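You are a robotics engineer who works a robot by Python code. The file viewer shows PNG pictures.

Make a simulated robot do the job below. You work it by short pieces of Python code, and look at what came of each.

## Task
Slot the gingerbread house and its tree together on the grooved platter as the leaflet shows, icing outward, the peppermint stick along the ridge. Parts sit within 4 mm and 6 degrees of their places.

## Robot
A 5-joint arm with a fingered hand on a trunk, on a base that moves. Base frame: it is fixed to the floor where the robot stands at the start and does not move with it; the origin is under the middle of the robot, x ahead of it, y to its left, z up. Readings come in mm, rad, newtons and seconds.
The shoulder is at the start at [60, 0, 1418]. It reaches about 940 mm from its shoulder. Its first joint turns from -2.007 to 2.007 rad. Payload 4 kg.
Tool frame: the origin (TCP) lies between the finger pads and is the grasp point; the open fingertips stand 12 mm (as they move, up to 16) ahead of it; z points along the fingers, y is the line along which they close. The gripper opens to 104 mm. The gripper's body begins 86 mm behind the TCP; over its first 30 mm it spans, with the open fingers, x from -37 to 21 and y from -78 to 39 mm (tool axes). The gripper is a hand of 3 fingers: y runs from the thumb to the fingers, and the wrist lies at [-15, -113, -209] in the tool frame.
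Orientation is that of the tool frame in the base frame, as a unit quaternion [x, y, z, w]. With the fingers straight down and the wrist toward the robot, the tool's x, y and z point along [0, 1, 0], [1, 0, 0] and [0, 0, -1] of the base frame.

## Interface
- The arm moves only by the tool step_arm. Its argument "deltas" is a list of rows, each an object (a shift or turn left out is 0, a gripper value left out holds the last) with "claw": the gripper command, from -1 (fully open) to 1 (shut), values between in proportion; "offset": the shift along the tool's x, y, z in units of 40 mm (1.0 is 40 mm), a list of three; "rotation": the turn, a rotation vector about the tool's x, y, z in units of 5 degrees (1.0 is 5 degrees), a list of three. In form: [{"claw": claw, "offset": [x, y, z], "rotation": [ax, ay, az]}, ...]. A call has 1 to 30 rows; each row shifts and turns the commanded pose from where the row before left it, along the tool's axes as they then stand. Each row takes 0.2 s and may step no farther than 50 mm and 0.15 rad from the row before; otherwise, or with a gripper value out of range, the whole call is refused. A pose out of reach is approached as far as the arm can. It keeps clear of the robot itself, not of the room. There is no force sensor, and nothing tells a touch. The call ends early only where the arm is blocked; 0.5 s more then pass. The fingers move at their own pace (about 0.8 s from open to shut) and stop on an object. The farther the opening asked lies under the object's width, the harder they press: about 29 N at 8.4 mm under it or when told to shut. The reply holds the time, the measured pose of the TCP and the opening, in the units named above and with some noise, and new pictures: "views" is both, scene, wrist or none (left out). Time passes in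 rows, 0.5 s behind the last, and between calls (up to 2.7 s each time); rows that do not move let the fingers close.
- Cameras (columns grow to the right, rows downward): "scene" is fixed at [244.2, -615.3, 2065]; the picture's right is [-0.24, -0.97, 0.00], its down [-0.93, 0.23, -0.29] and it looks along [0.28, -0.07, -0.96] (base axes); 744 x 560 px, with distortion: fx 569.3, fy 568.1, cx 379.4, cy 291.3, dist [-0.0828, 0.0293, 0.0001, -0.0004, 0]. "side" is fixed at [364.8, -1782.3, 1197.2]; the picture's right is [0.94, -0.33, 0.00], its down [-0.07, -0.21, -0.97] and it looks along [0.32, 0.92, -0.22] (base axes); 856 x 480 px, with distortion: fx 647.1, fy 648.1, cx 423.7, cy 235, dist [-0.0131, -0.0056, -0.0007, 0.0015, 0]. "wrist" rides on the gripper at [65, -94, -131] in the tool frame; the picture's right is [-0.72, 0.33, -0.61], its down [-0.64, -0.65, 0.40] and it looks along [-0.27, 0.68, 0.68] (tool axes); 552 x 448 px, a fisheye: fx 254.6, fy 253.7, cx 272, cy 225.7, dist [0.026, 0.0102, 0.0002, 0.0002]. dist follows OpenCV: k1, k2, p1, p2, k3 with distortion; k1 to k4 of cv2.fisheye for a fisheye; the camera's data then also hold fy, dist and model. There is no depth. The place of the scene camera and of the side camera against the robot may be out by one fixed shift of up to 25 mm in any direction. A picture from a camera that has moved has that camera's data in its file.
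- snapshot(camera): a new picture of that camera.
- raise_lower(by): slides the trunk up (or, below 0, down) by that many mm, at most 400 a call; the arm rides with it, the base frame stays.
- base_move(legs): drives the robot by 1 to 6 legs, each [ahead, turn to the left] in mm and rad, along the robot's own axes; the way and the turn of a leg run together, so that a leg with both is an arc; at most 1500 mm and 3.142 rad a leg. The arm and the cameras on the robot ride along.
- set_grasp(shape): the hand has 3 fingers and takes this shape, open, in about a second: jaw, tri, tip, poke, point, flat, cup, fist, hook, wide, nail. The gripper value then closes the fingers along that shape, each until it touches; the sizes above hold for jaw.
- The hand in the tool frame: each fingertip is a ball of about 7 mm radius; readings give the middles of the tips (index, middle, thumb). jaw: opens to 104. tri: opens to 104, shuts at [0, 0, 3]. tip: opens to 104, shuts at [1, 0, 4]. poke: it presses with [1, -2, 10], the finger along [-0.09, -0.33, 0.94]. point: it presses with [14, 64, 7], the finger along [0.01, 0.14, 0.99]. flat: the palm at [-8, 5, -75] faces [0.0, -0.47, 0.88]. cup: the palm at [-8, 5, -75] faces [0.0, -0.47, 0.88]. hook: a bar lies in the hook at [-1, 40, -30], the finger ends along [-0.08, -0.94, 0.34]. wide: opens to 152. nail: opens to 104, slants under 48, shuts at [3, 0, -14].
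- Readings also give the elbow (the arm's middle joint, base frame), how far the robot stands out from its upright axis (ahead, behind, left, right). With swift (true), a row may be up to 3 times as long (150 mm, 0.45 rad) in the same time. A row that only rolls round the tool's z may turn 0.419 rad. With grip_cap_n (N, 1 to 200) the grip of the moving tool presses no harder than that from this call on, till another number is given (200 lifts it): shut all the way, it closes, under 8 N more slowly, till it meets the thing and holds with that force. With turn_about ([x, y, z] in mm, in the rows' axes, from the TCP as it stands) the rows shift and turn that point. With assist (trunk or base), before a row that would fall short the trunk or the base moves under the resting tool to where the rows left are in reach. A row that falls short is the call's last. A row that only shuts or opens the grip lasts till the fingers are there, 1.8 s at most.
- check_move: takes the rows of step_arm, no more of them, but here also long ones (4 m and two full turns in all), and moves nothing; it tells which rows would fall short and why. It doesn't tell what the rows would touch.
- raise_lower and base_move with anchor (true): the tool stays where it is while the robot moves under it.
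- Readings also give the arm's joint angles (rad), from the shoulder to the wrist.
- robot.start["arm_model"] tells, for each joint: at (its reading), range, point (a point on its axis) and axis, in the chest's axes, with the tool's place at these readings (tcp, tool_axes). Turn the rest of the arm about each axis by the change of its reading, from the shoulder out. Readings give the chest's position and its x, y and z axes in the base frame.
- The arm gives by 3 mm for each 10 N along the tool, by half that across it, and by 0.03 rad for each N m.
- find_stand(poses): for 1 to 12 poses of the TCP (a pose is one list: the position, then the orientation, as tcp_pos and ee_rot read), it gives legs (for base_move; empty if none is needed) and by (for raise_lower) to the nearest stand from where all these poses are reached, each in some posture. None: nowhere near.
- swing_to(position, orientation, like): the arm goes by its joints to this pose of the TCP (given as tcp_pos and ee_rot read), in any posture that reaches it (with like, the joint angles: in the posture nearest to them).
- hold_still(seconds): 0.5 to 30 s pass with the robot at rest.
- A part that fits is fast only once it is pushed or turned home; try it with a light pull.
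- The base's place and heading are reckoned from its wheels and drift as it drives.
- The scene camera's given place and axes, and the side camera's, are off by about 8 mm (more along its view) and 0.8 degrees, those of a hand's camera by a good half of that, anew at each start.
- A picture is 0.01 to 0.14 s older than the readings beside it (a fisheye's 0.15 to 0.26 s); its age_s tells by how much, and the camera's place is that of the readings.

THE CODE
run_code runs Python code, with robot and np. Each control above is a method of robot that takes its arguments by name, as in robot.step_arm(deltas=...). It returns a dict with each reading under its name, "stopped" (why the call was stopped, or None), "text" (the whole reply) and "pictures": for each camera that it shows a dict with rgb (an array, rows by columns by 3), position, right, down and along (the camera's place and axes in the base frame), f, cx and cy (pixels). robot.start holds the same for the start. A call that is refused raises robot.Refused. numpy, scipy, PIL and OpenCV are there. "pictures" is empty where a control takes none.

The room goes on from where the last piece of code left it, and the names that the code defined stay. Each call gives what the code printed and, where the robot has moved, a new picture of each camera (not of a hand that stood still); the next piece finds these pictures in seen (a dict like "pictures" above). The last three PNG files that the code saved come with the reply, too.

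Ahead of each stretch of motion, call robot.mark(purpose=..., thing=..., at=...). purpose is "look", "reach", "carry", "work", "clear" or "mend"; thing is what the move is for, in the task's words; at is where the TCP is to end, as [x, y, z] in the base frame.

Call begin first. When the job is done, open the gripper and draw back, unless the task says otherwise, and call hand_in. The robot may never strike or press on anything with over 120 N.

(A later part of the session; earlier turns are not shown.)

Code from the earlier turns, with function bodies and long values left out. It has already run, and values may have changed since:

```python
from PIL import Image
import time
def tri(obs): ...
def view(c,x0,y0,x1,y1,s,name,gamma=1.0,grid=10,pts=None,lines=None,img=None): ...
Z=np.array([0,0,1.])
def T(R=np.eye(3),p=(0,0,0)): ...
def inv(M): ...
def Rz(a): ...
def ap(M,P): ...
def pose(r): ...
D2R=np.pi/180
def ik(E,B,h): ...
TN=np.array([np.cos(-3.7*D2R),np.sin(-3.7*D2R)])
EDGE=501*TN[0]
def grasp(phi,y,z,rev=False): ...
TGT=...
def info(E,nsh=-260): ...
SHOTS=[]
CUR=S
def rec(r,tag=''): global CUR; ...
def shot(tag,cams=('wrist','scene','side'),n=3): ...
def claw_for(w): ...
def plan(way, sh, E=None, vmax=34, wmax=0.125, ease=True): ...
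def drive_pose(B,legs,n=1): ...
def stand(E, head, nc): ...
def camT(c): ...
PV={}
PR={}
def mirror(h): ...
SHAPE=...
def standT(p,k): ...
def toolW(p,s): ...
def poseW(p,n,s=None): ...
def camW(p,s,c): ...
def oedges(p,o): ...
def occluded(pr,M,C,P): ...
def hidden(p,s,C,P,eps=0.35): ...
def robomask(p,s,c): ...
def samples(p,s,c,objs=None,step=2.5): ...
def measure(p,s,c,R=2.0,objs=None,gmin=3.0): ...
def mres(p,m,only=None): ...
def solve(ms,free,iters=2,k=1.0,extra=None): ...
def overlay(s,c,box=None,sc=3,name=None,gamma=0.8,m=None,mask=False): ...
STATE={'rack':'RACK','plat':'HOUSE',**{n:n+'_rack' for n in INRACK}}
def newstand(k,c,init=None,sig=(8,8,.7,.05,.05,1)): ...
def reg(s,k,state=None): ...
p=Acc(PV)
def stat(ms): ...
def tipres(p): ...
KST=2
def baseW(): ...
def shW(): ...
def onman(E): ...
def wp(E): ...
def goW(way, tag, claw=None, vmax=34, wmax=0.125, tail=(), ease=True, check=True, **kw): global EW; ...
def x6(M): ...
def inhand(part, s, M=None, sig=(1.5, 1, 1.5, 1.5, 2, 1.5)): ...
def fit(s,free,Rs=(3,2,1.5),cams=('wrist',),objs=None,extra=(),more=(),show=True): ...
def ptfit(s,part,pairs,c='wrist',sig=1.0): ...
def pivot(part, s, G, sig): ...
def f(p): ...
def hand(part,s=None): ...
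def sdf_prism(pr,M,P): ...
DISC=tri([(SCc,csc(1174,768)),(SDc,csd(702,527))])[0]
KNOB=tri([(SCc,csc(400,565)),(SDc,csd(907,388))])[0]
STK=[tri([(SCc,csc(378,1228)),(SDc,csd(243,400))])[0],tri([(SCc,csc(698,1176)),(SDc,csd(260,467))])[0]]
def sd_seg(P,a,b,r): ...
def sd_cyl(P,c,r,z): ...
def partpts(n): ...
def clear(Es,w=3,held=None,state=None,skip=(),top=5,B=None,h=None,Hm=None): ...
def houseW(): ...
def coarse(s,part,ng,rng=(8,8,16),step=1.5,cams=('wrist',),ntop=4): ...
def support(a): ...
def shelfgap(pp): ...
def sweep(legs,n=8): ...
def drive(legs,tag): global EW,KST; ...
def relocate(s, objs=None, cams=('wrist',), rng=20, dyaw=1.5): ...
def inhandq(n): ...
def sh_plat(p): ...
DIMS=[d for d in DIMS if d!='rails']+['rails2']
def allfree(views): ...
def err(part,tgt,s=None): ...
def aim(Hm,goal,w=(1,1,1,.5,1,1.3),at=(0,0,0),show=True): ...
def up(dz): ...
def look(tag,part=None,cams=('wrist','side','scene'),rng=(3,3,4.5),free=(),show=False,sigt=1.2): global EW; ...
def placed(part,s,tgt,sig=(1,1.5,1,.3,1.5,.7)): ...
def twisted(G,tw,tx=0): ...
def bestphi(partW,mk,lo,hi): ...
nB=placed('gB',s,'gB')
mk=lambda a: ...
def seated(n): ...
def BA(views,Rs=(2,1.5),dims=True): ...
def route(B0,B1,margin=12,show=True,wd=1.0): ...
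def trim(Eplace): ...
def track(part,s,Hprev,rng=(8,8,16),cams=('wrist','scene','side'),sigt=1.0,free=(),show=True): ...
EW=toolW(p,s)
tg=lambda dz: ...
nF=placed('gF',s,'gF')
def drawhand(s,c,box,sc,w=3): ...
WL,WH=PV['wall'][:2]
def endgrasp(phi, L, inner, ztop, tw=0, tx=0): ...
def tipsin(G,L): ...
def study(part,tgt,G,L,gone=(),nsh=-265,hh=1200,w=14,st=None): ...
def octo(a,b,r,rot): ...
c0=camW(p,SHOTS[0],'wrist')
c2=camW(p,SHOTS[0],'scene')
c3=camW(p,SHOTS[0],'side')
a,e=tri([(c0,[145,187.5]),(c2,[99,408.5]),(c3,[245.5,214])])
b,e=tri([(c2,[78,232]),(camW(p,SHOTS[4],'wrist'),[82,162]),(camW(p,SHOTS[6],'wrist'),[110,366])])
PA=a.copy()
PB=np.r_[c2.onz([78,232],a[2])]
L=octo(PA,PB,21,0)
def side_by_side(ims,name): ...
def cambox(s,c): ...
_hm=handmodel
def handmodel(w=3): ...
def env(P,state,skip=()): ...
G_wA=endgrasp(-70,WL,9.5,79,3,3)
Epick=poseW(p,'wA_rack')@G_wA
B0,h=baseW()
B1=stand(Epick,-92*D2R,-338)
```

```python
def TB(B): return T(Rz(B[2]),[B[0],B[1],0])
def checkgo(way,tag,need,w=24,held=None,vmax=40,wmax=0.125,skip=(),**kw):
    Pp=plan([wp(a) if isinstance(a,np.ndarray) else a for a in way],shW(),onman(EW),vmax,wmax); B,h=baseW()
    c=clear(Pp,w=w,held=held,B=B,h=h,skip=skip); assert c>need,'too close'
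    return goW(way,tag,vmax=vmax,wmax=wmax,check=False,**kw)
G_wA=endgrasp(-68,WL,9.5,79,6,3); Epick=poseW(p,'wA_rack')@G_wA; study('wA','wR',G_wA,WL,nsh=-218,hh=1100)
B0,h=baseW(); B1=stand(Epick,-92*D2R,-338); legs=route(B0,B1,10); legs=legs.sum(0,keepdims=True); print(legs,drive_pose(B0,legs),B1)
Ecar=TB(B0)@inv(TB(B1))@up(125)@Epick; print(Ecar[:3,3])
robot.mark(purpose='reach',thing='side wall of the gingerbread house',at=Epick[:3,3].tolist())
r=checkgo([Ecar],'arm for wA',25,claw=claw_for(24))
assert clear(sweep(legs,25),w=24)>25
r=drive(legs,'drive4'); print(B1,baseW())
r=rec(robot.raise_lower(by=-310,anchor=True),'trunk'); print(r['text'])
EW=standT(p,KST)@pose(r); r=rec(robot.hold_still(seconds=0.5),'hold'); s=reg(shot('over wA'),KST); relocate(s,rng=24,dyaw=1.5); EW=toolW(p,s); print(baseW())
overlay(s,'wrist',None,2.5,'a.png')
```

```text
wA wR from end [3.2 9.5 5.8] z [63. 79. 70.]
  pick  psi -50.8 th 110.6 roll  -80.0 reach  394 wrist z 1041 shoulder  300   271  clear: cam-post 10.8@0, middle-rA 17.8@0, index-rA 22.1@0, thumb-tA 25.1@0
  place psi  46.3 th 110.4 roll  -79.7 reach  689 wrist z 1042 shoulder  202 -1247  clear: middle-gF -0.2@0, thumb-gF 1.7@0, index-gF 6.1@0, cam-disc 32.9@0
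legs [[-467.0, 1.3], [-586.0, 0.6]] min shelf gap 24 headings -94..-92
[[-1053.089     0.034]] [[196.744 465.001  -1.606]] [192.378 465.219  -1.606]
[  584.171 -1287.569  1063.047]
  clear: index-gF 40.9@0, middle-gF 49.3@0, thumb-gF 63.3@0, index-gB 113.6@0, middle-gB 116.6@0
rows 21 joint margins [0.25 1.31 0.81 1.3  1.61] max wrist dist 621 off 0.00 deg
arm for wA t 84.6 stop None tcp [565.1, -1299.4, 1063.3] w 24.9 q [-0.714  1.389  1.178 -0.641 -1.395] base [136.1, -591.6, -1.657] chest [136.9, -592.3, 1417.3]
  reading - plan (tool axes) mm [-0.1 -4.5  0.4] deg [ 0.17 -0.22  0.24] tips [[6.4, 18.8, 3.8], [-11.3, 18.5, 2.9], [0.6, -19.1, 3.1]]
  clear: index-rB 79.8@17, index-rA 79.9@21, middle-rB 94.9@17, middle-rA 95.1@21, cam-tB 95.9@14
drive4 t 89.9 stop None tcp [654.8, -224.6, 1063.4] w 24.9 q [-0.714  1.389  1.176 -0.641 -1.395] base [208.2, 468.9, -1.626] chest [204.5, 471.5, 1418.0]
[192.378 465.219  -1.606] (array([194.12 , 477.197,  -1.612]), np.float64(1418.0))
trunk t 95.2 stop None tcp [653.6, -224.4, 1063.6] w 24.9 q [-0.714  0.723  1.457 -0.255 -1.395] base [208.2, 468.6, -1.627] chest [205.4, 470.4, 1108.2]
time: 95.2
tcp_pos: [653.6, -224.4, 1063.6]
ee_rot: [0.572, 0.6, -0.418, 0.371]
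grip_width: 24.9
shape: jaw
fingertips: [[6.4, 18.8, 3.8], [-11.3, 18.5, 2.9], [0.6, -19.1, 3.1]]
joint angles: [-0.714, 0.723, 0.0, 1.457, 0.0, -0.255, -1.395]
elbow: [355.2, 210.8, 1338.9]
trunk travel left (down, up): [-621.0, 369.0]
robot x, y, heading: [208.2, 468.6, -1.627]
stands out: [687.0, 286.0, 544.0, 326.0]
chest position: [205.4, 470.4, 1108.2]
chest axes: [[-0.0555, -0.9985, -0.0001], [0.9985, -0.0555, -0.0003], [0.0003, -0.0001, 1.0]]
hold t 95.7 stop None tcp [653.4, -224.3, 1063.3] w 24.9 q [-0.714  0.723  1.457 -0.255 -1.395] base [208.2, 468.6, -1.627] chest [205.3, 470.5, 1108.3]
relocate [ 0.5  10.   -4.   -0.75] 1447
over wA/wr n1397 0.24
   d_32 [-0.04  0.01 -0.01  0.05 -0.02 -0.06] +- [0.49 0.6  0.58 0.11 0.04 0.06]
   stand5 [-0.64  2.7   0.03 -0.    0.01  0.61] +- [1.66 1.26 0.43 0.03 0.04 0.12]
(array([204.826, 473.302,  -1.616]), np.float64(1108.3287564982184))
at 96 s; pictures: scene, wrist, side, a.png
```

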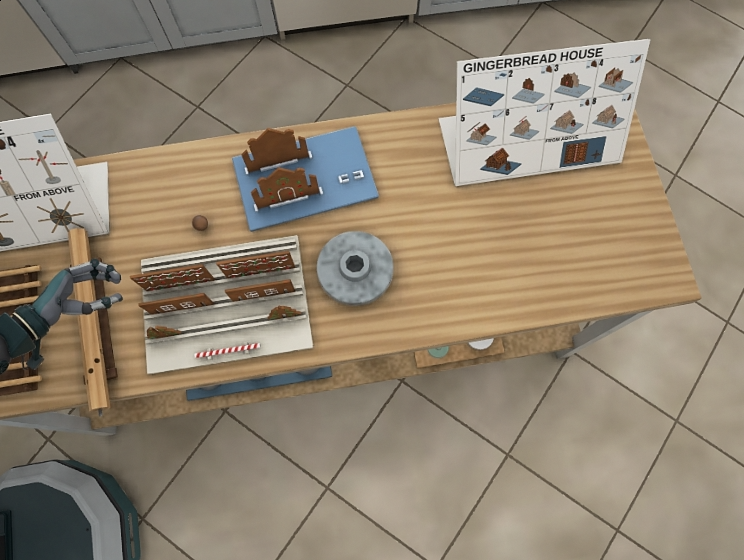

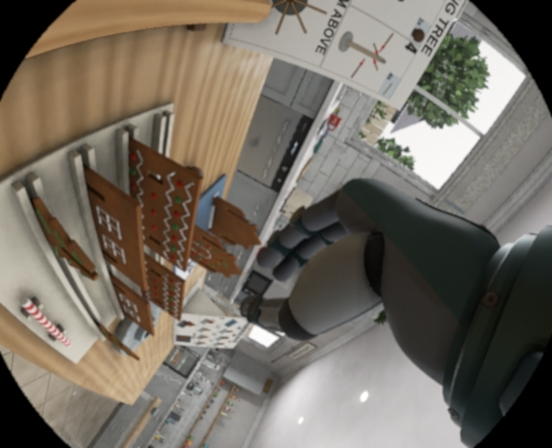

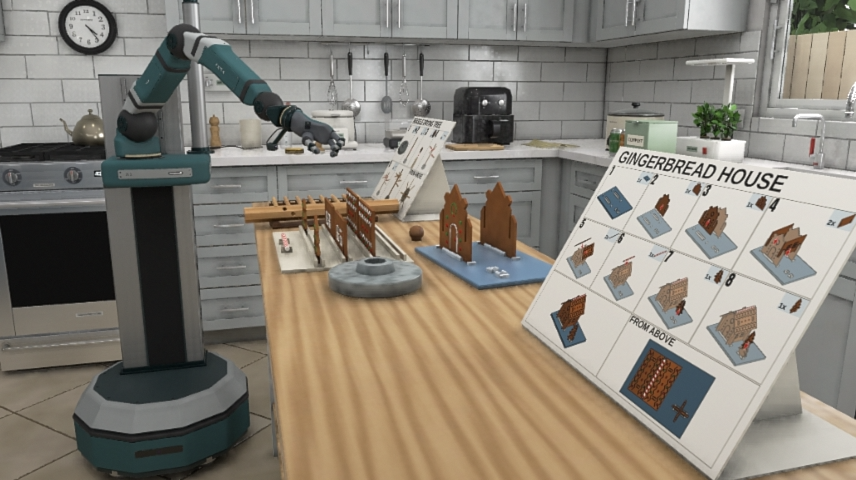

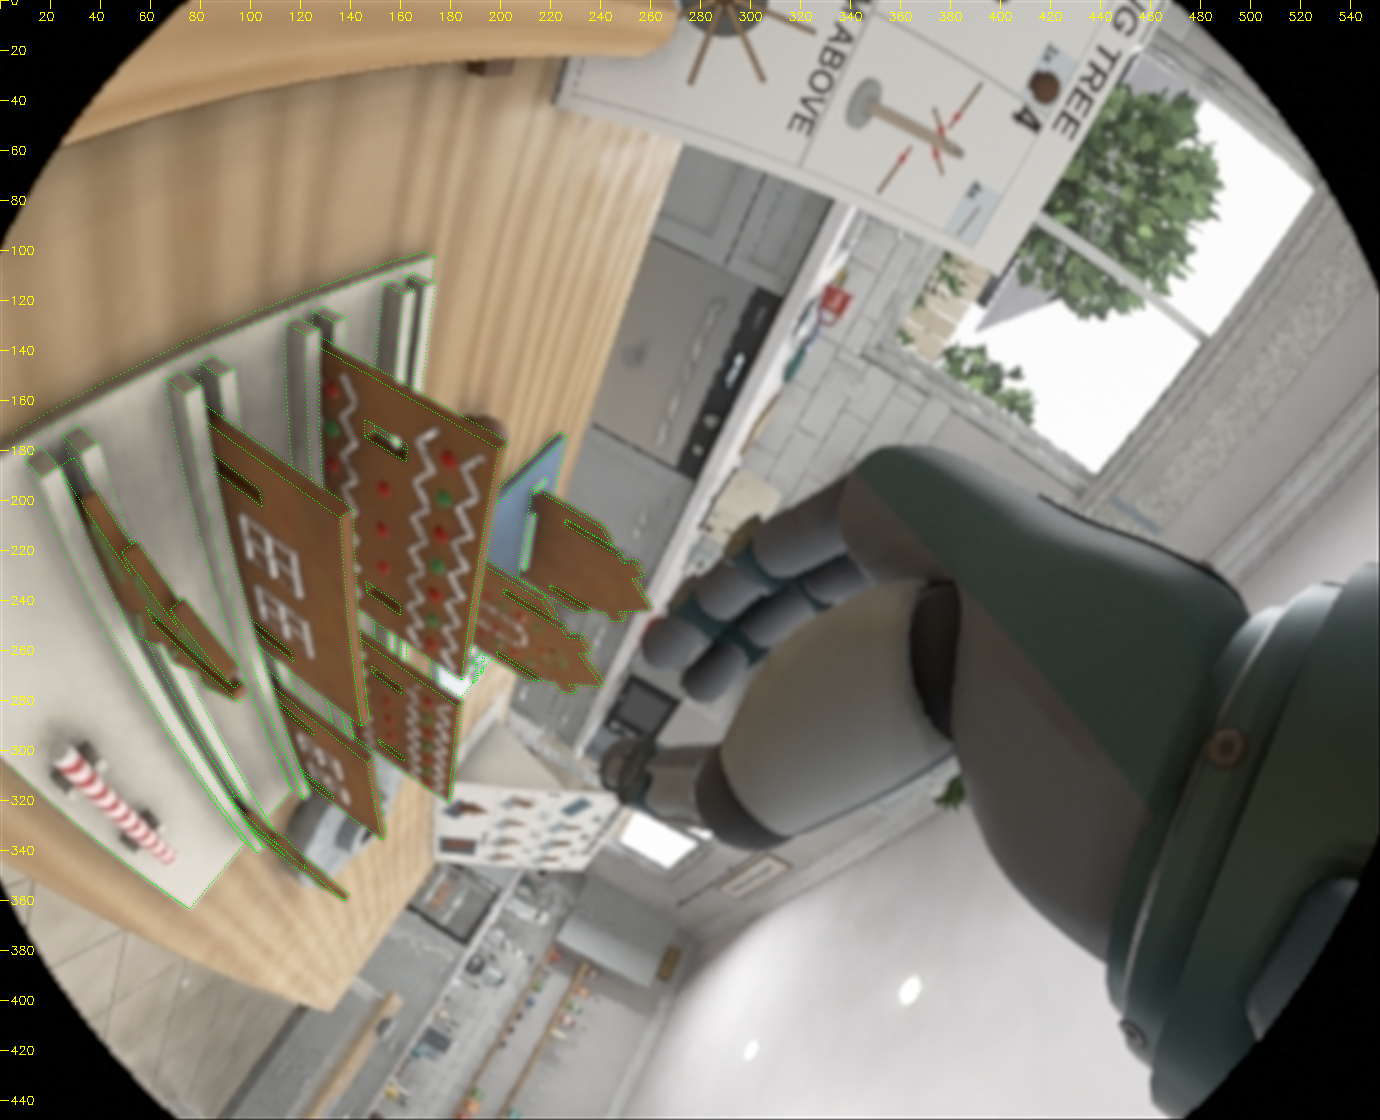

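```python
VIEWS=[(SHOTS[i],'wrist') for i in (0,3,4,5,6,8,10,11,15,19,24,31,32)]+[(SHOTS[i],'side') for i in(0,10,11,14,15,24,32)]+[(SHOTS[i],'scene') for i in(0,11,32)]+[(SHOTS[14],'wrist')]
t0=time.time(); sd=BA(VIEWS,(2,1.5)); print(time.time()-t0,sd['he'].round(2))
for n in ['he','HOUSE','stand5','d_32',nB,nF,'wA_rack']+DIMS: print(n,PV[n].round(2))
def tipview(s,box,sc=12,tips=None,rad=(7,7,8)):
    cam=camW(p,s,'wrist'); L=[]
    for t,r_ in zip(ap(toolW(p,s),tips or s['r']['fingertips']),rad):
        d=t-cam.pos; d/=np.linalg.norm(d); u=np.cross(d,Z); u/=np.linalg.norm(u); v=np.cross(d,u); L.append(np.array([t+r_*(np.cos(a)*u+np.sin(a)*v) for a in np.linspace(0,2*np.pi,25)]))
    return view(cam,*box,sc,None,0.6,10,lines=L)
tp=[[6,19.5,3.7],[-11,19.7,3.5],[0,-20,2.8]]
side_by_side([tipview(SHOTS[19],(230,230,305,330),9,tp),tipview(SHOTS[31],(230,230,305,330),9,tp)],'a.png'); print(SHOTS[19]['r']['fingertips'],SHOTS[31]['r']['fingertips'])
```

```text
median residuals [0.29 0.28 0.14 0.2  0.17 0.2  0.19 0.14 0.18 0.15 0.12 0.17 0.2  0.22 0.22 0.22 0.21 0.21 0.19 0.19 0.13 0.13 0.14 0.12]
12.805089712142944 [0.38 0.33 0.45 0.06 0.05 0.06]
he [ 0.99 -5.45 -1.4   0.14  0.12 -0.68]
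HOUSE [ 2.26 -1.86 -0.49  0.03 -0.01  0.11]
stand5 [-1.07  2.34  0.06 -0.01  0.    0.63]
d_32 [-0.09  0.   -0.03  0.04 -0.   -0.05]
gB_p18 [ 0.34 -0.77  0.    0.   -0.23  0.01]
gF_p30 [ 0.69  0.63  0.    0.    0.12 -0.48]
wA_rack [ 1.36  0.24  0.    0.   -0.18  0.02]
t [5.68]
gable [ 73.64 149.99   1.01  54.97   3.96  39.76  43.45  61.25  13.8 ]
wall [68.53 84.39 49.96  4.26 42.34]
roof [ 75.73 105.09  49.92   4.62  41.38  64.32]
tree [22.51 10.25 45.34 18.61 43.99 29.33 12.82 66.18 21.49 95.83  4.28 45.1 ]
rack [ 264.31 -359.33    7.95   74.77   54.94    3.92    6.55   14.13   -5.38 -354.26]
plat [ -98.13   98.79 -203.8   103.89    9.06]
stops [77.82  2.93  8.87  5.68]
tstops [ -34.99 -155.19    6.87   21.87   26.06]
rails2 [49.81  6.66  2.64  8.77 45.11]
[[5.2, 19.8, 4.6], [-11.4, 20.6, 3.3], [0.1, -21.1, 2.7]] [[6.4, 18.8, 3.8], [-11.3, 18.5, 2.9], [0.6, -19.1, 3.1]]
at 96 s; pictures: a.png
```

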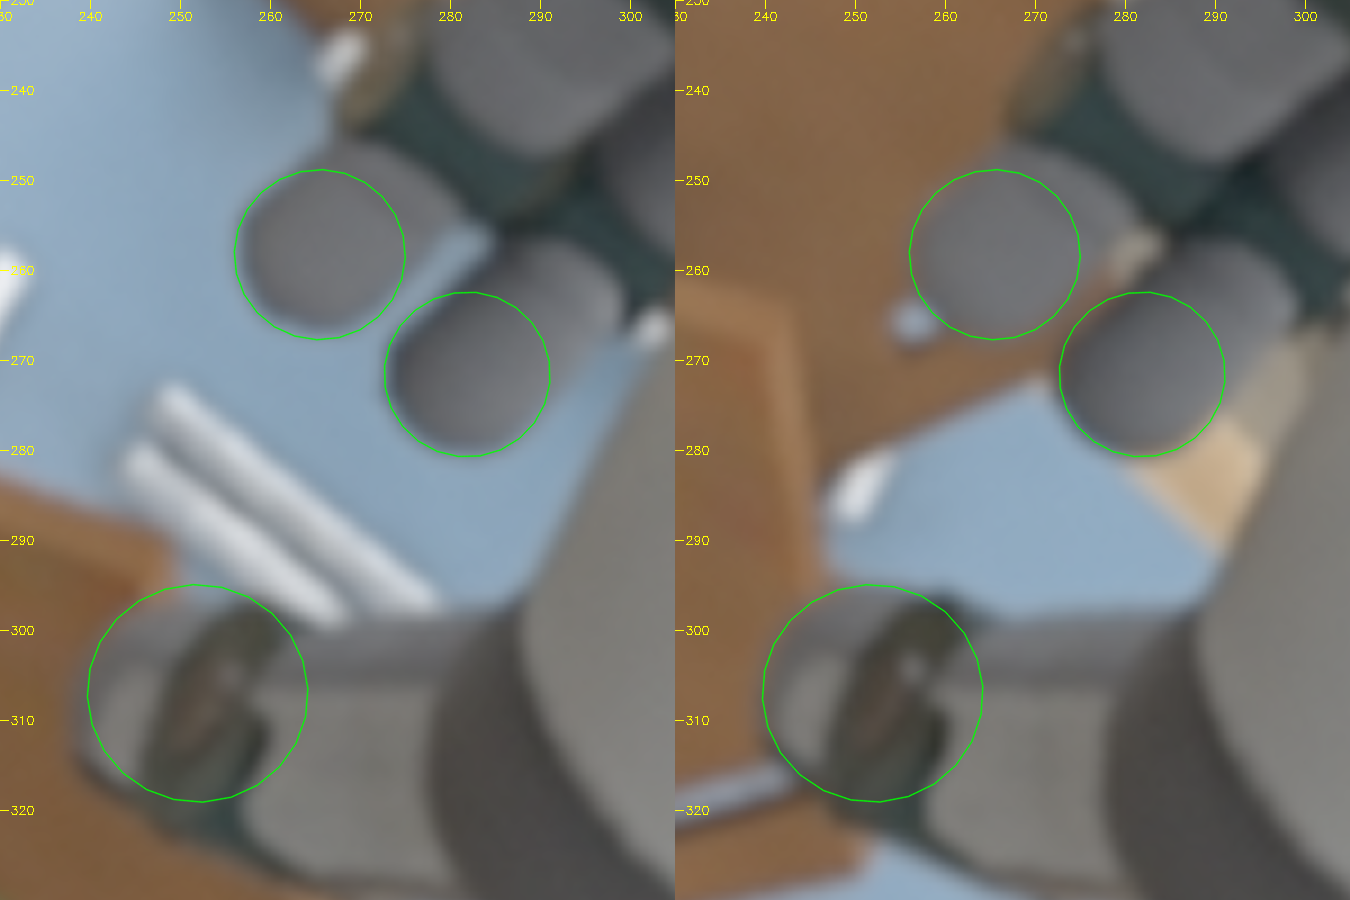

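```python
WL,WH=PV['wall'][:2]; EW=toolW(p,s)
def pickpose(part,G,w=(3,3,3,1,1,.3)):
    # reachable tool pose nearest to the wanted grasp (errors taken at the fingertips, part axes)
    return aim(inv(G),poseW(p,STATE[part]),w=w,at=G[:3,3])
G_wA=endgrasp(-68,WL,9.5,79,6,3); Epick=pickpose('wA',G_wA); Gr=inv(poseW(p,'wA_rack'))@Epick; print(tipsin(Gr,WL),x6(inv(Gr)@grasp(-68,*Gr[1:3,3])))
r=checkgo([up(22)@Epick],'pre wA',3,w=24,vmax=25,claw=(claw_for(24),claw_for(18)),tail=[None,None])
s=look('pre wA',free=['wA_rack'],show=True,cams=('wrist',))
overlay(s,'wrist',(60,60,340,380),4,'a.png')
```

```text
best reachable error [ 0.    0.   -0.   -0.03  0.03 -1.16]
from end [3.3 9.7 5.7] z [63. 79. 70.] [ 0.   -0.   -0.    1.91 -0.17  5.59]
  clear: index-wA 7.6@5, thumb-wA 10.3@5, middle-rA 14.5@5, middle-wA 15.7@5, index-rA 17.8@4
rows 6 joint margins [1.24 1.05 1.1  1.57 1.61] max wrist dist 569 off 0.00 deg
pre wA t 98.1 stop None tcp [652.7, -228.0, 958.9] w 16.2 q [-0.71   0.908  1.452 -0.433 -1.395] base [208.2, 468.6, -1.627] chest [205.3, 470.5, 1108.3]
  reading - plan (tool axes) mm [0.9 1.2 0.5] deg [ 0.07 -0.04 -0.13] tips [[6.3, 16.5, 4.0], [-11.6, 15.8, 4.4], [0.3, -15.9, 3.0]]
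pre wA/wr n1181 0.34
   d_33 [-0.76 -1.5   0.23  0.06 -0.06 -0.12] +- [0.05 0.06 0.1  0.02 0.03 0.03]
   wA_rack [ 1.    0.87  0.    0.   -0.05  0.17] +- [0.63 1.13 0.   0.   0.28 0.18]
  tool against plan [-0.71  0.13  0.29  0.12 -0.1  -0.32] d [-0.76 -1.5   0.23  0.06 -0.06 -0.12]
at 98 s; pictures: scene, wrist, side, a.png
```

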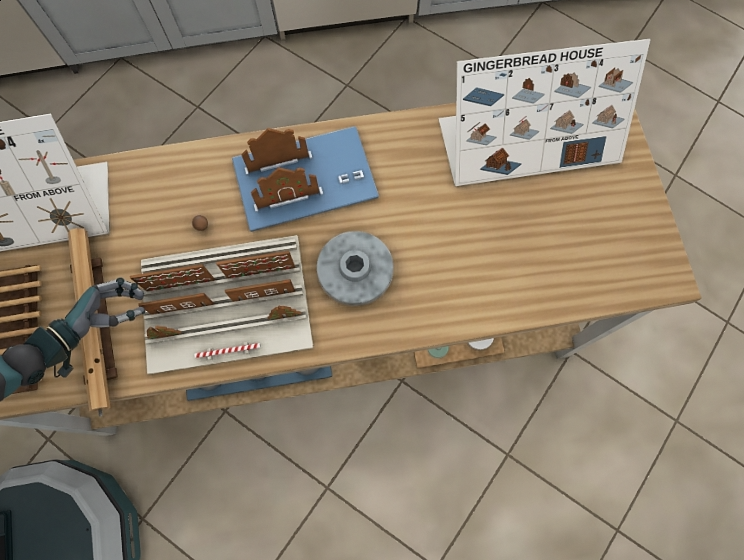

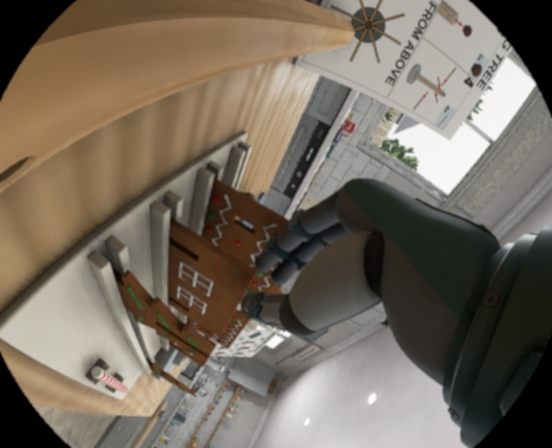

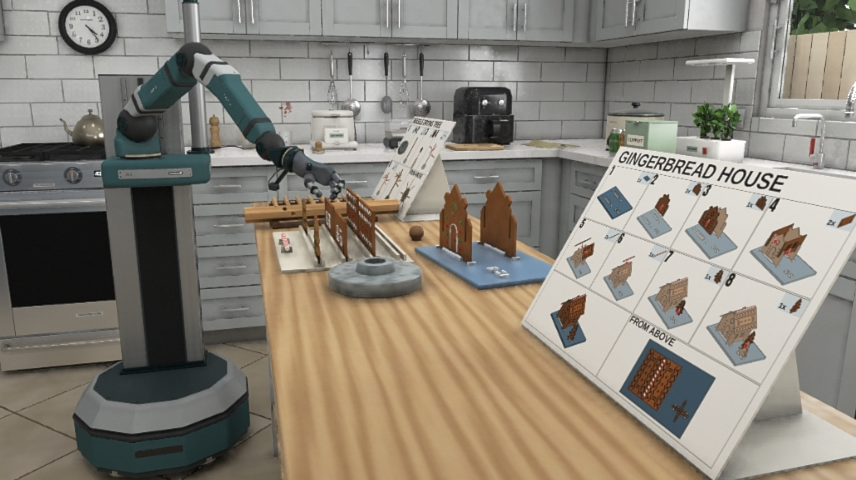

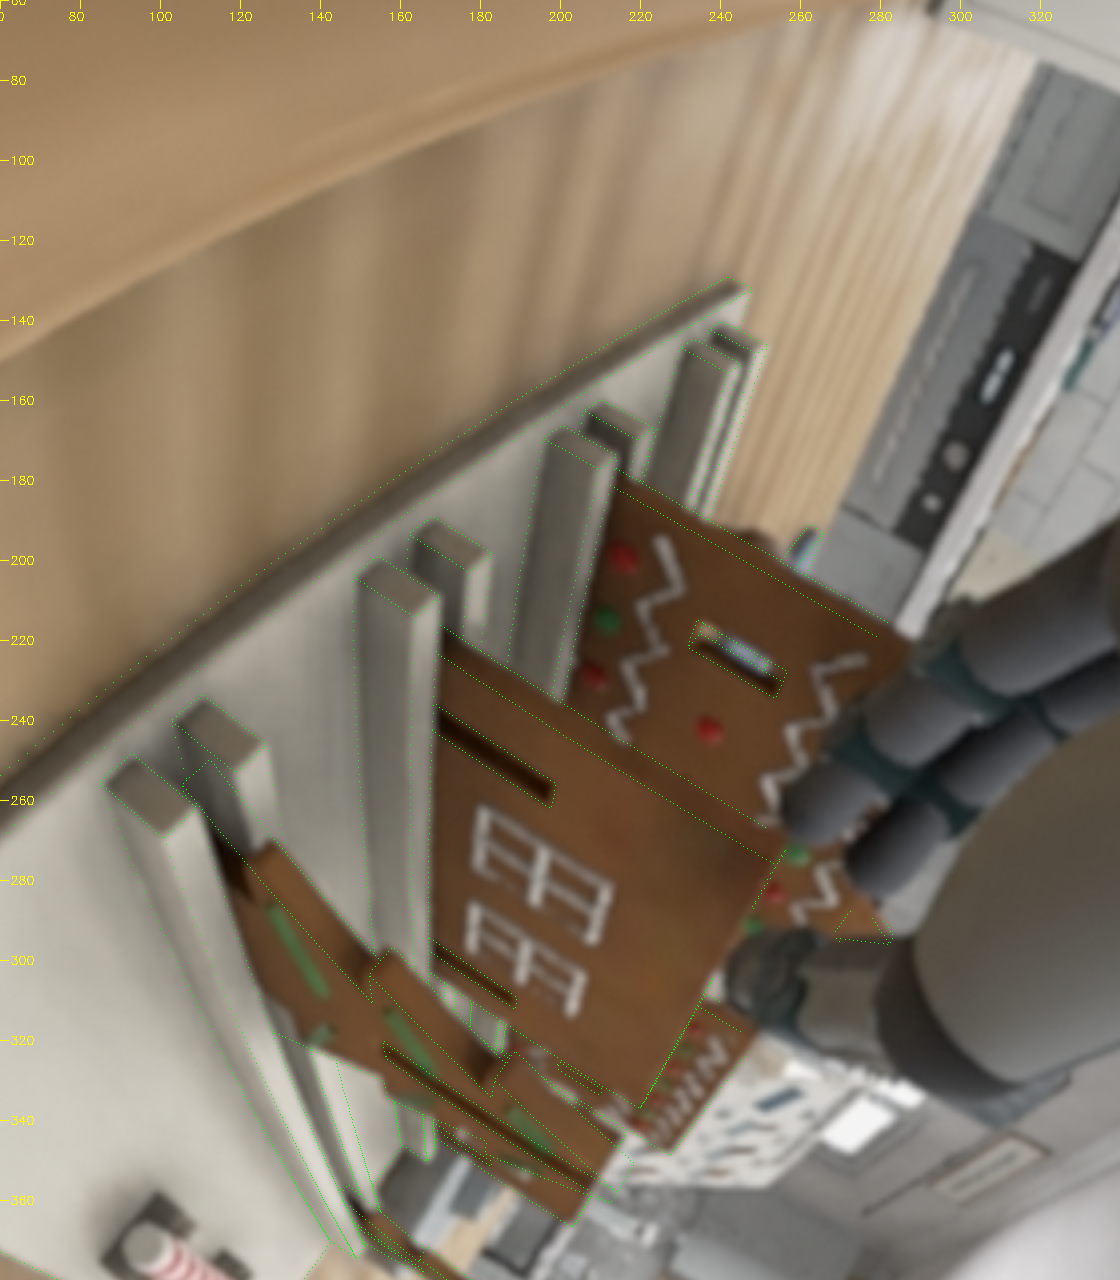

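```python
PV['tree'][1:4]=[19,38,20]; PR['tree'][0][1:4]=[19,38,20]; PR['tree'][1][1:4]=1.0; PV['rack'][2]=6; PR['rack'][0][2]=6; PR['rack'][1][2]=0.1
fit(s,['wA_rack','rA_rack','tA_rack','tree','rack'],Rs=(2,1.5),more=[(SHOTS[i],'wrist') for i in(3,4,6,8,19,32)]+[(SHOTS[0],'scene'),(SHOTS[32],'scene')],show=False)
print(PV['wA_rack'].round(2),PV['tree'].round(1),PV['d_33'].round(2))
EW=toolW(p,s); Epick=pickpose('wA',G_wA)
r=checkgo([Epick],'down wA',2,w=18,vmax=8,claw=claw_for(14),tail=[None,None])
s=look('down wA',cams=('wrist',)); Gr=inv(poseW(p,'wA_rack'))@EW; print(tipsin(Gr,WL),'across',ap(Gr,[0,0,3])[0].round(2),x6(inv(Gr)@grasp(-68,*Gr[1:3,3])))
side_by_side([overlay(s,'wrist',(170,200,320,350),6),view(camW(p,s,'side'),240,140,360,240,7,None,0.8,20)],'a.png')
```

```text
[ 1.21  0.26  0.    0.   -0.05  0.05] [20.9 21.3 36.7 18.7 43.5 29.2 13.  65.9 21.4 96.2  4.3 45.1] [-1.05 -1.51  0.48  0.06 -0.03 -0.07]
  best reachable error [ 0.    0.   -0.   -0.03  0.03 -1.15]
  clear: index-wA 4.6@3, thumb-wA 4.9@1, middle-wA 6.3@3, cam-post 11.0@3, middle-rA 15.7@0
rows 4 joint margins [1.24 1.23 1.12 1.54 1.61] max wrist dist 571 off 0.00 deg
down wA t 99.5 stop None tcp [652.2, -228.8, 938.1] w 12.0 q [-0.71   0.953  1.443 -0.476 -1.391] base [208.2, 468.6, -1.627] chest [205.4, 470.4, 1108.3]
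  reading - plan (tool axes) mm [-0.5  0.7  0.9] deg [ 0.   -0.29  0.34] tips [[6.3, 14.5, 4.8], [-11.1, 13.8, 4.6], [0.0, -15.7, 2.6]]
  tool against plan [-0.56 -0.23 -0.01  0.02 -0.17  0.36] d [-0.21 -1.4  -0.24  0.06  0.09  0.05]
from end [3.6 9.9 5.9] z [64. 80. 71.] across -0.08 [-0.02  0.18  0.01  1.91 -0.01  5.23]
at 100 s; pictures: scene, wrist, side, a.png
```

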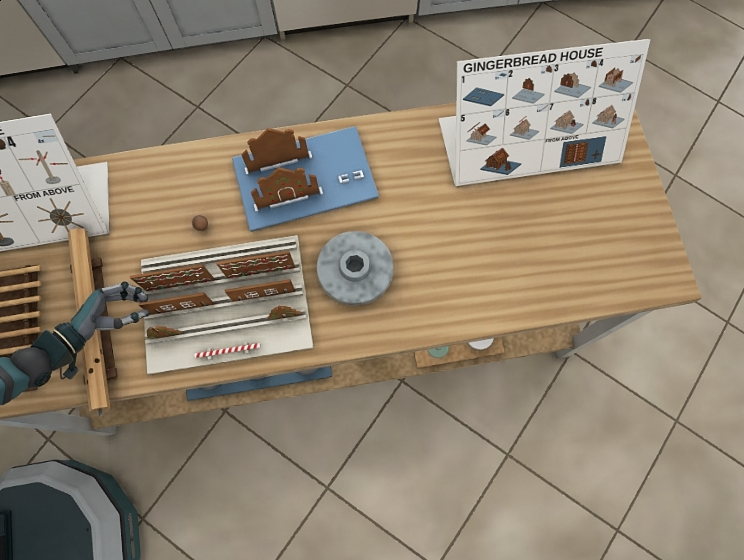

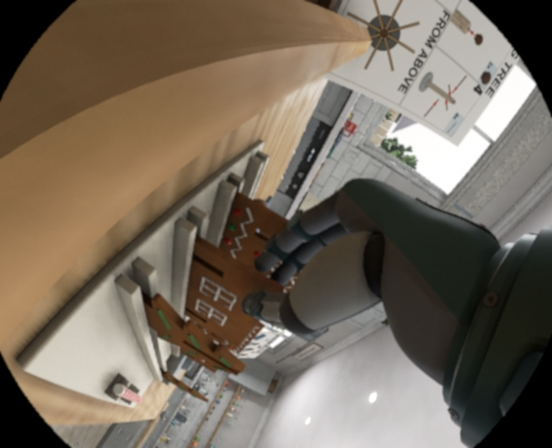

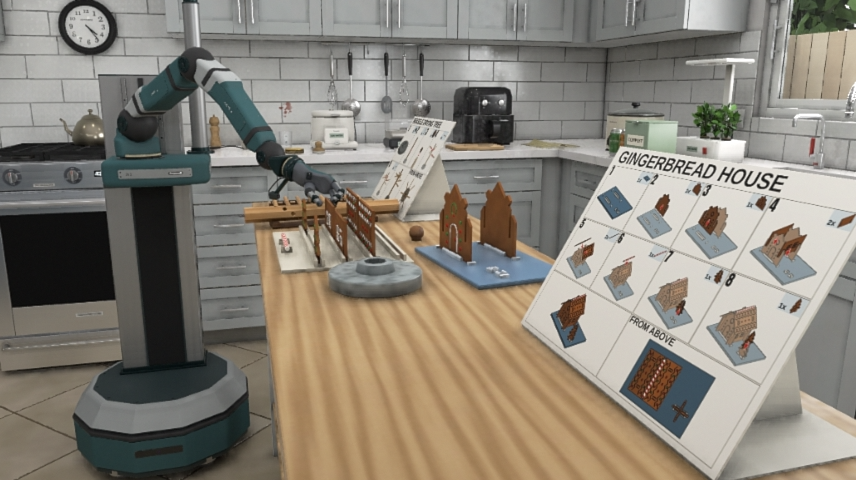

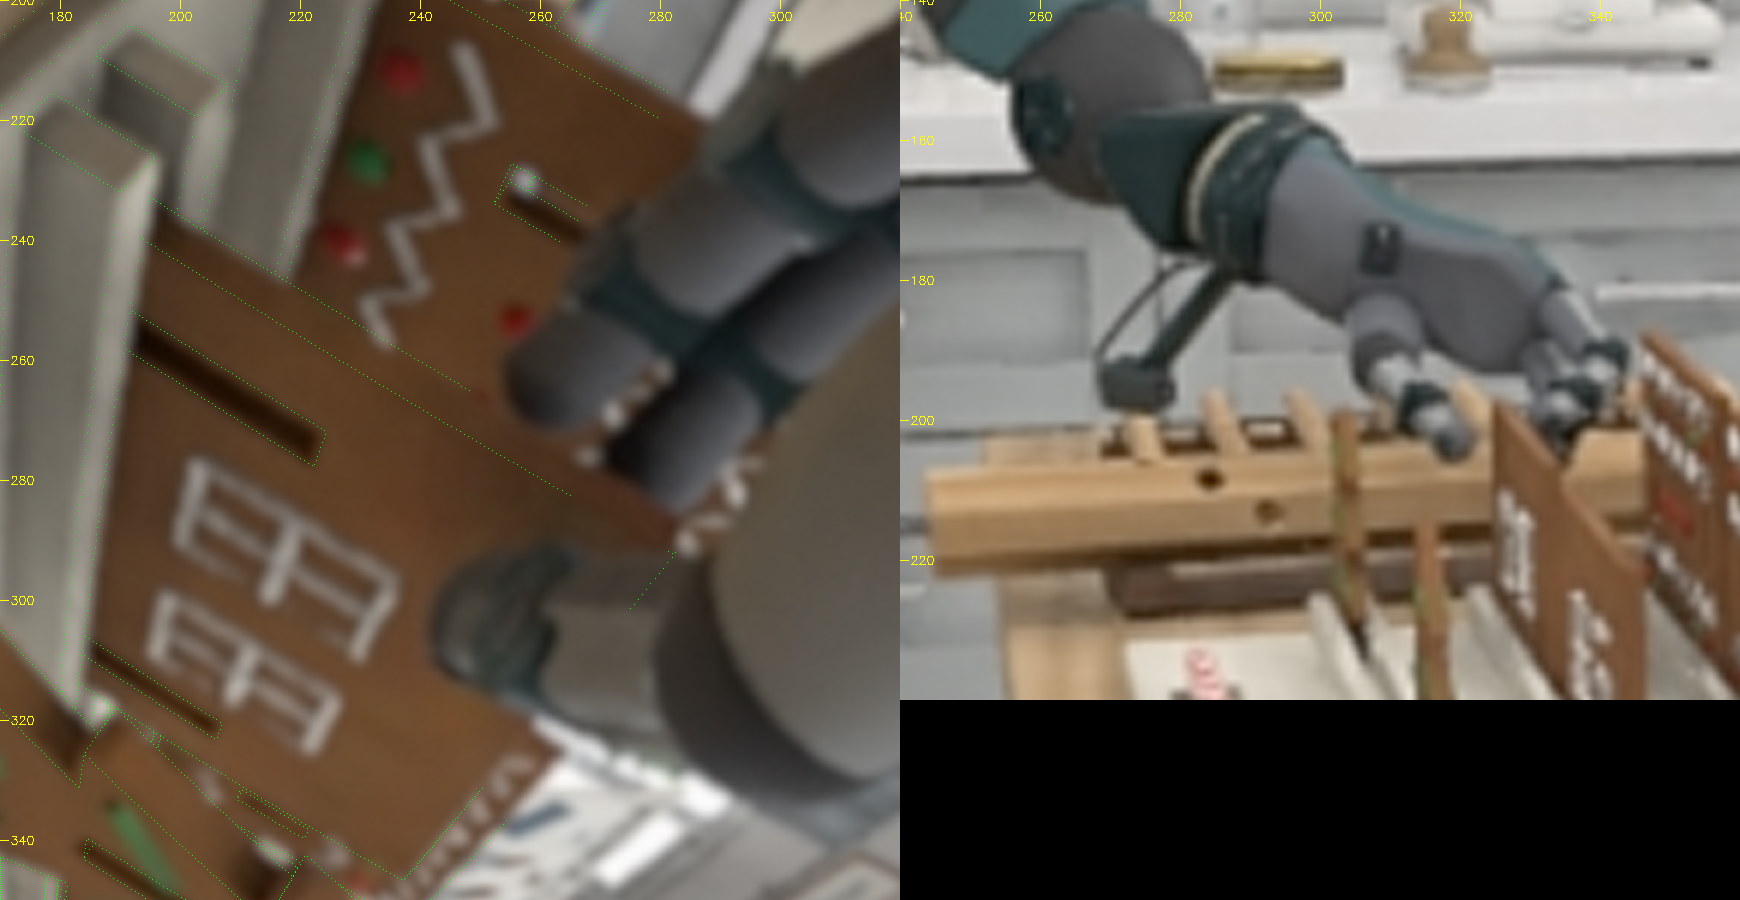

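```python
G0=Gr.copy()
r=goW([],'shut wA',tail=[claw_for(9),claw_for(5),1,1,None])
s=look('grip wA',cams=('wrist',)); track('wA',s,inv(G0),rng=(3,3,4.5),cams=('wrist','scene'),show=False)
def report(part,L,phi):
    Gr=inv(hand(part)); tp=ap(Gr,CUR['fingertips']); print('  tips from end',(L-abs(tp[:,1])).round(1),'z',tp[:,2].round(1),'across',tp[:,0].round(1),'| in hand',x6(inv(Gr)@grasp(phi,*Gr[1:3,3]))[3:])
report('wA',WL,-68); print('vs rack',x6(inv(poseW(p,'wA_rack'))@poseW(p,STATE['wA'],s)))
robot.mark(purpose='carry',thing='side wall of the gingerbread house',at=ap(houseW()@TGT['wR']@G0,[0,0,0]).tolist())
r=goW([up(32)@EW],'lift wA',vmax=8,tail=[None,None,None],check=False)
s=look('lift wA','wA',rng=(6,9,12),cams=('wrist','scene','side')); report('wA',WL,-68); print('vs rack',x6(inv(poseW(p,'wA_rack'))@poseW(p,STATE['wA'],s)))
side_by_side([overlay(s,'wrist',(120,170,320,370),5),overlay(s,'side',(280,150,370,250),8)],'a.png')
```

```text
shut wA t 100.9 stop None tcp [652.6, -228.4, 938.0] w 6.5 q [-0.71   0.953  1.443 -0.476 -1.389] base [208.2, 468.6, -1.627] chest [205.4, 470.4, 1108.3]
  reading - plan (tool axes) mm [0.3 1.3 0.5] deg [-0.02 -0.12 -0.02] tips [[4.3, 9.3, 3.4], [-9.6, 9.4, 2.0], [0.6, -5.5, 1.2]]
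  tool against plan [ 0.3   0.89 -0.28 -0.05 -0.04  0.05] d [-0.14 -0.89 -0.2   0.03  0.04  0.09]
  tips from end [5.2 9.  5.5] z [65.3 78.8 70.2] across [ 8.   8.9 -6.6] | in hand [2.6  0.24 3.49]
vs rack [-0.35  1.37 -0.25  0.18  1.81  0.04]
rows 5 joint margins [1.24 1.2  1.11 1.54 1.61] max wrist dist 570 off 0.00 deg
lift wA t 102.6 stop None tcp [652.1, -227.1, 971.5] w 6.5 q [-0.712  0.888  1.463 -0.429 -1.389] base [208.2, 468.6, -1.627] chest [205.4, 470.4, 1108.3]
  reading - plan (tool axes) mm [-0.8 -0.2 -1. ] deg [ 0.01  0.12 -0.2 ] tips [[4.9, 8.0, 3.1], [-11.1, 9.3, 3.2], [-0.1, -6.0, 1.2]]
  tool against plan [ 1.   -0.11 -1.13  0.03  0.05 -0.1 ] d [ 0.9  -0.71 -0.15  0.01 -0.02  0.06]
  tips from end [3.8 9.1 4.8] z [64.3 79.5 68.3] across [ 6.8  7.  -7.6] | in hand [ 6.14  2.84 -3.63]
vs rack [-10.57   4.61  31.27   2.53   9.9   -0.6 ]
at 103 s; pictures: scene, wrist, side, a.png
```

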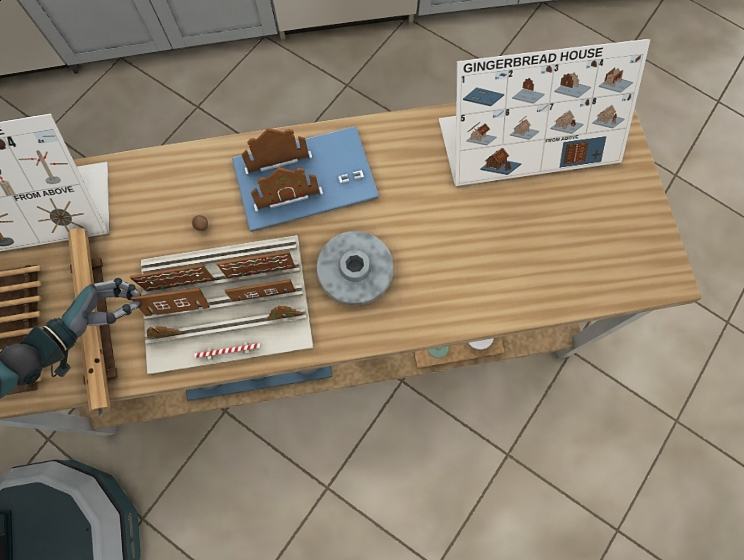

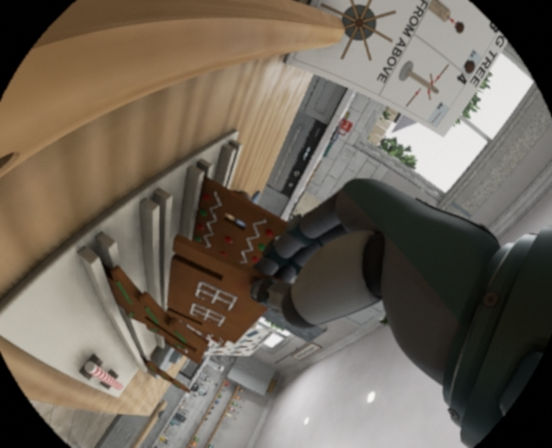

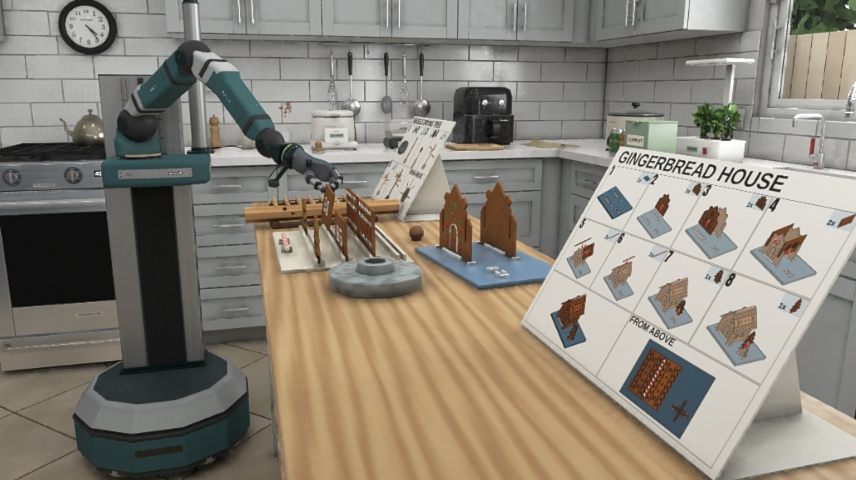

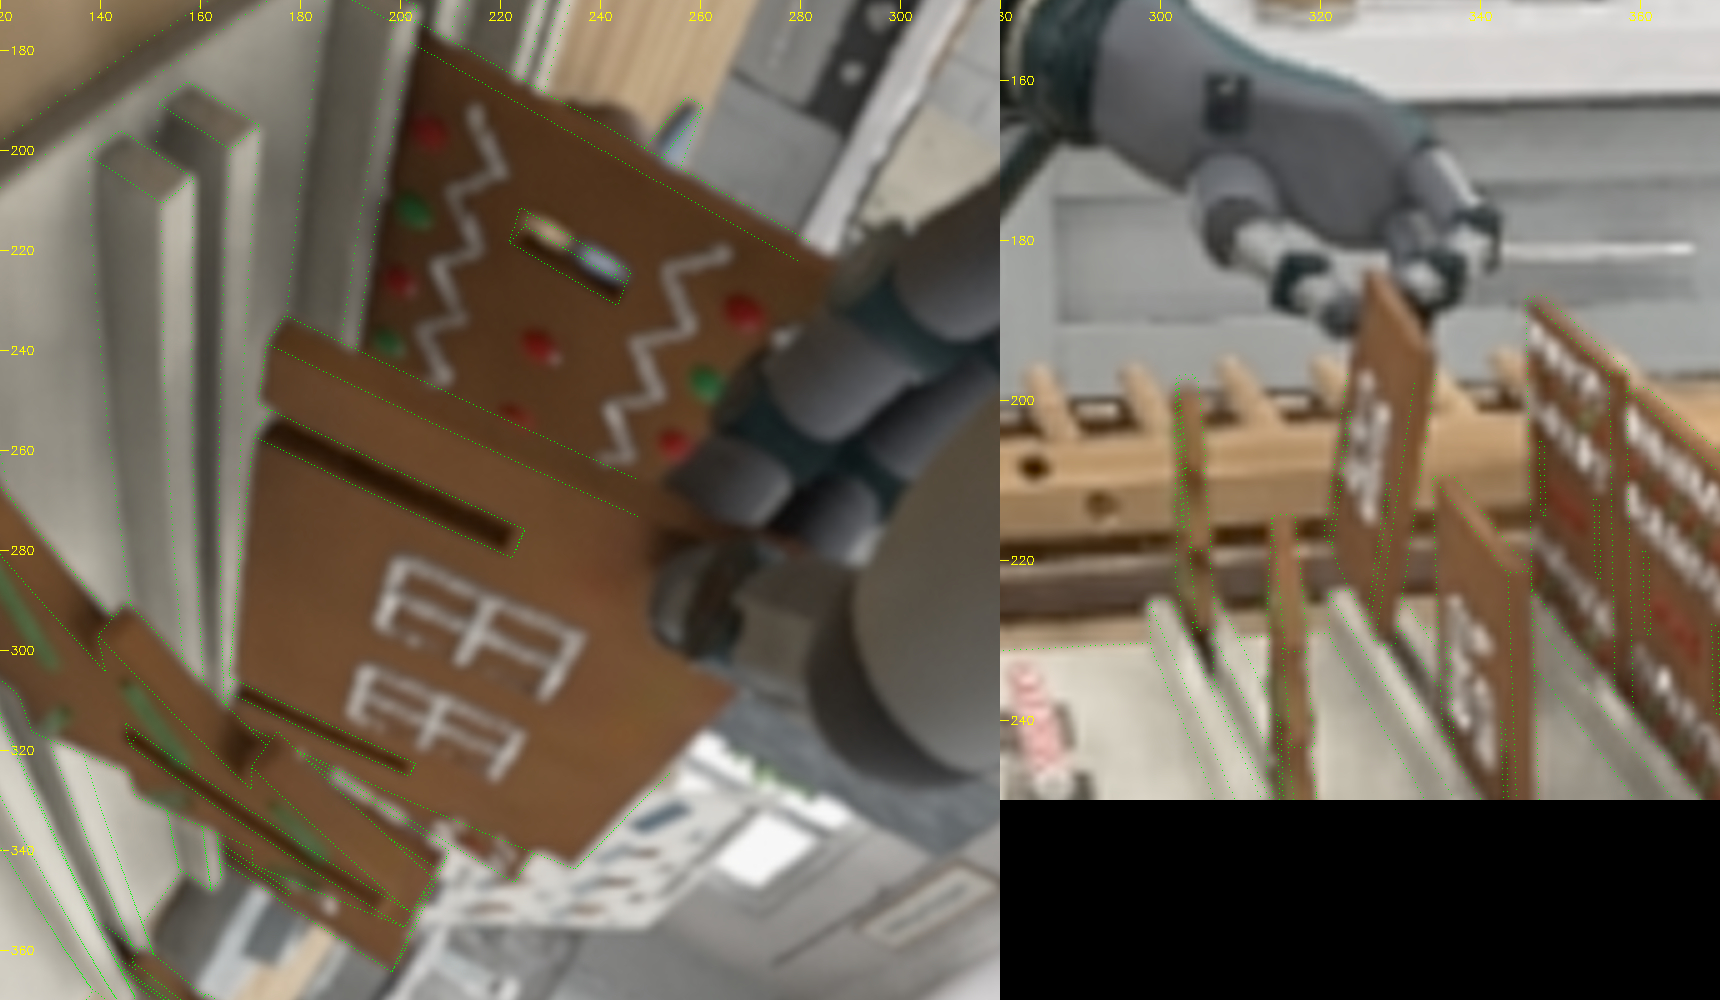

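```python
def slotgoal(side):
    # wall pose that matches the two gables as they really stand
    Hw=inv(houseW()); F=Hw@poseW(p,STATE['gF']); Bk=Hw@poseW(p,STATE['gB']); sy=PV['gable'][3]
    a=ap(F,[0,side*sy,60]); b=ap(Bk,[0,-side*sy,60]); m=(a+b)/2; yaw=np.arctan2(b[1]-a[1],b[0]-a[0])
    print('slots',a.round(2),b.round(2)); return T(Rz(yaw-side*np.pi/2),[m[0],m[1],0])
TGT['wR']=slotgoal(-1); Hm=hand('wA'); Eplace=houseW()@TGT['wR']@inv(Hm); print(info(Eplace,-218))
Eg=aim(Hm,up(135)@poseW(p,'wA_rack'),w=(1,1,1,1,1,.02),at=(0,60,70))
r=checkgo([up(30)@EW,Eg],'raise wA',8,w=3,held='wA',vmax=20,wmax=0.04,tail=[None,None,None])
s=look('raise wA','wA',rng=(6,6,9),cams=('wrist','scene','side')); report('wA',WL,-68)
Hm=hand('wA'); Eplace=houseW()@TGT['wR']@inv(Hm); print(info(Eplace,-218))
overlay(s,'wrist',(120,170,320,370),5,'a.png')
```

```text
slots [-49.65 -53.83  60.  ] [ 49.92 -54.2   60.  ]
psi  47.1 th 101.5 roll  -73.9 reach  694 wrist z 1010 shoulder  200 -1271
  best reachable error [ 0.    0.   -0.   -0.    0.   -2.44]
  clear: wA-rack 23.3@0, index-rA 26.2@0, middle-rA 30.2@0, wA-tA 39.0@0, wA-table 42.0@0
rows 8 joint margins [1.24 1.04 1.04 1.53 1.61] max wrist dist 566 off 0.00 deg
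raise wA t 104.9 stop None tcp [649.6, -229.2, 1073.0] w 6.9 q [-0.705  0.73   1.518 -0.473 -1.293] base [208.2, 468.6, -1.627] chest [205.3, 470.4, 1108.3]
  reading - plan (tool axes) mm [-1.9 -0.2  1.2] deg [ 0.06 -0.14 -0.28] tips [[4.9, 8.0, 3.1], [-10.9, 10.0, 1.4], [-0.1, -6.0, 1.2]]
  tool against plan [-0.55 -0.39  0.67  0.18 -0.02 -0.29] d [ 0.75 -0.24  0.06  0.09  0.04 -0.02]
  tips from end [3.8 7.5 4.9] z [63.6 79.1 67.8] across [ 6.9  8.  -7.4] | in hand [ 6.    1.76 -2.62]
psi  47.4 th 103.0 roll  -73.9 reach  701 wrist z 1015 shoulder  200 -1278
at 105 s; pictures: scene, wrist, side, a.png
```

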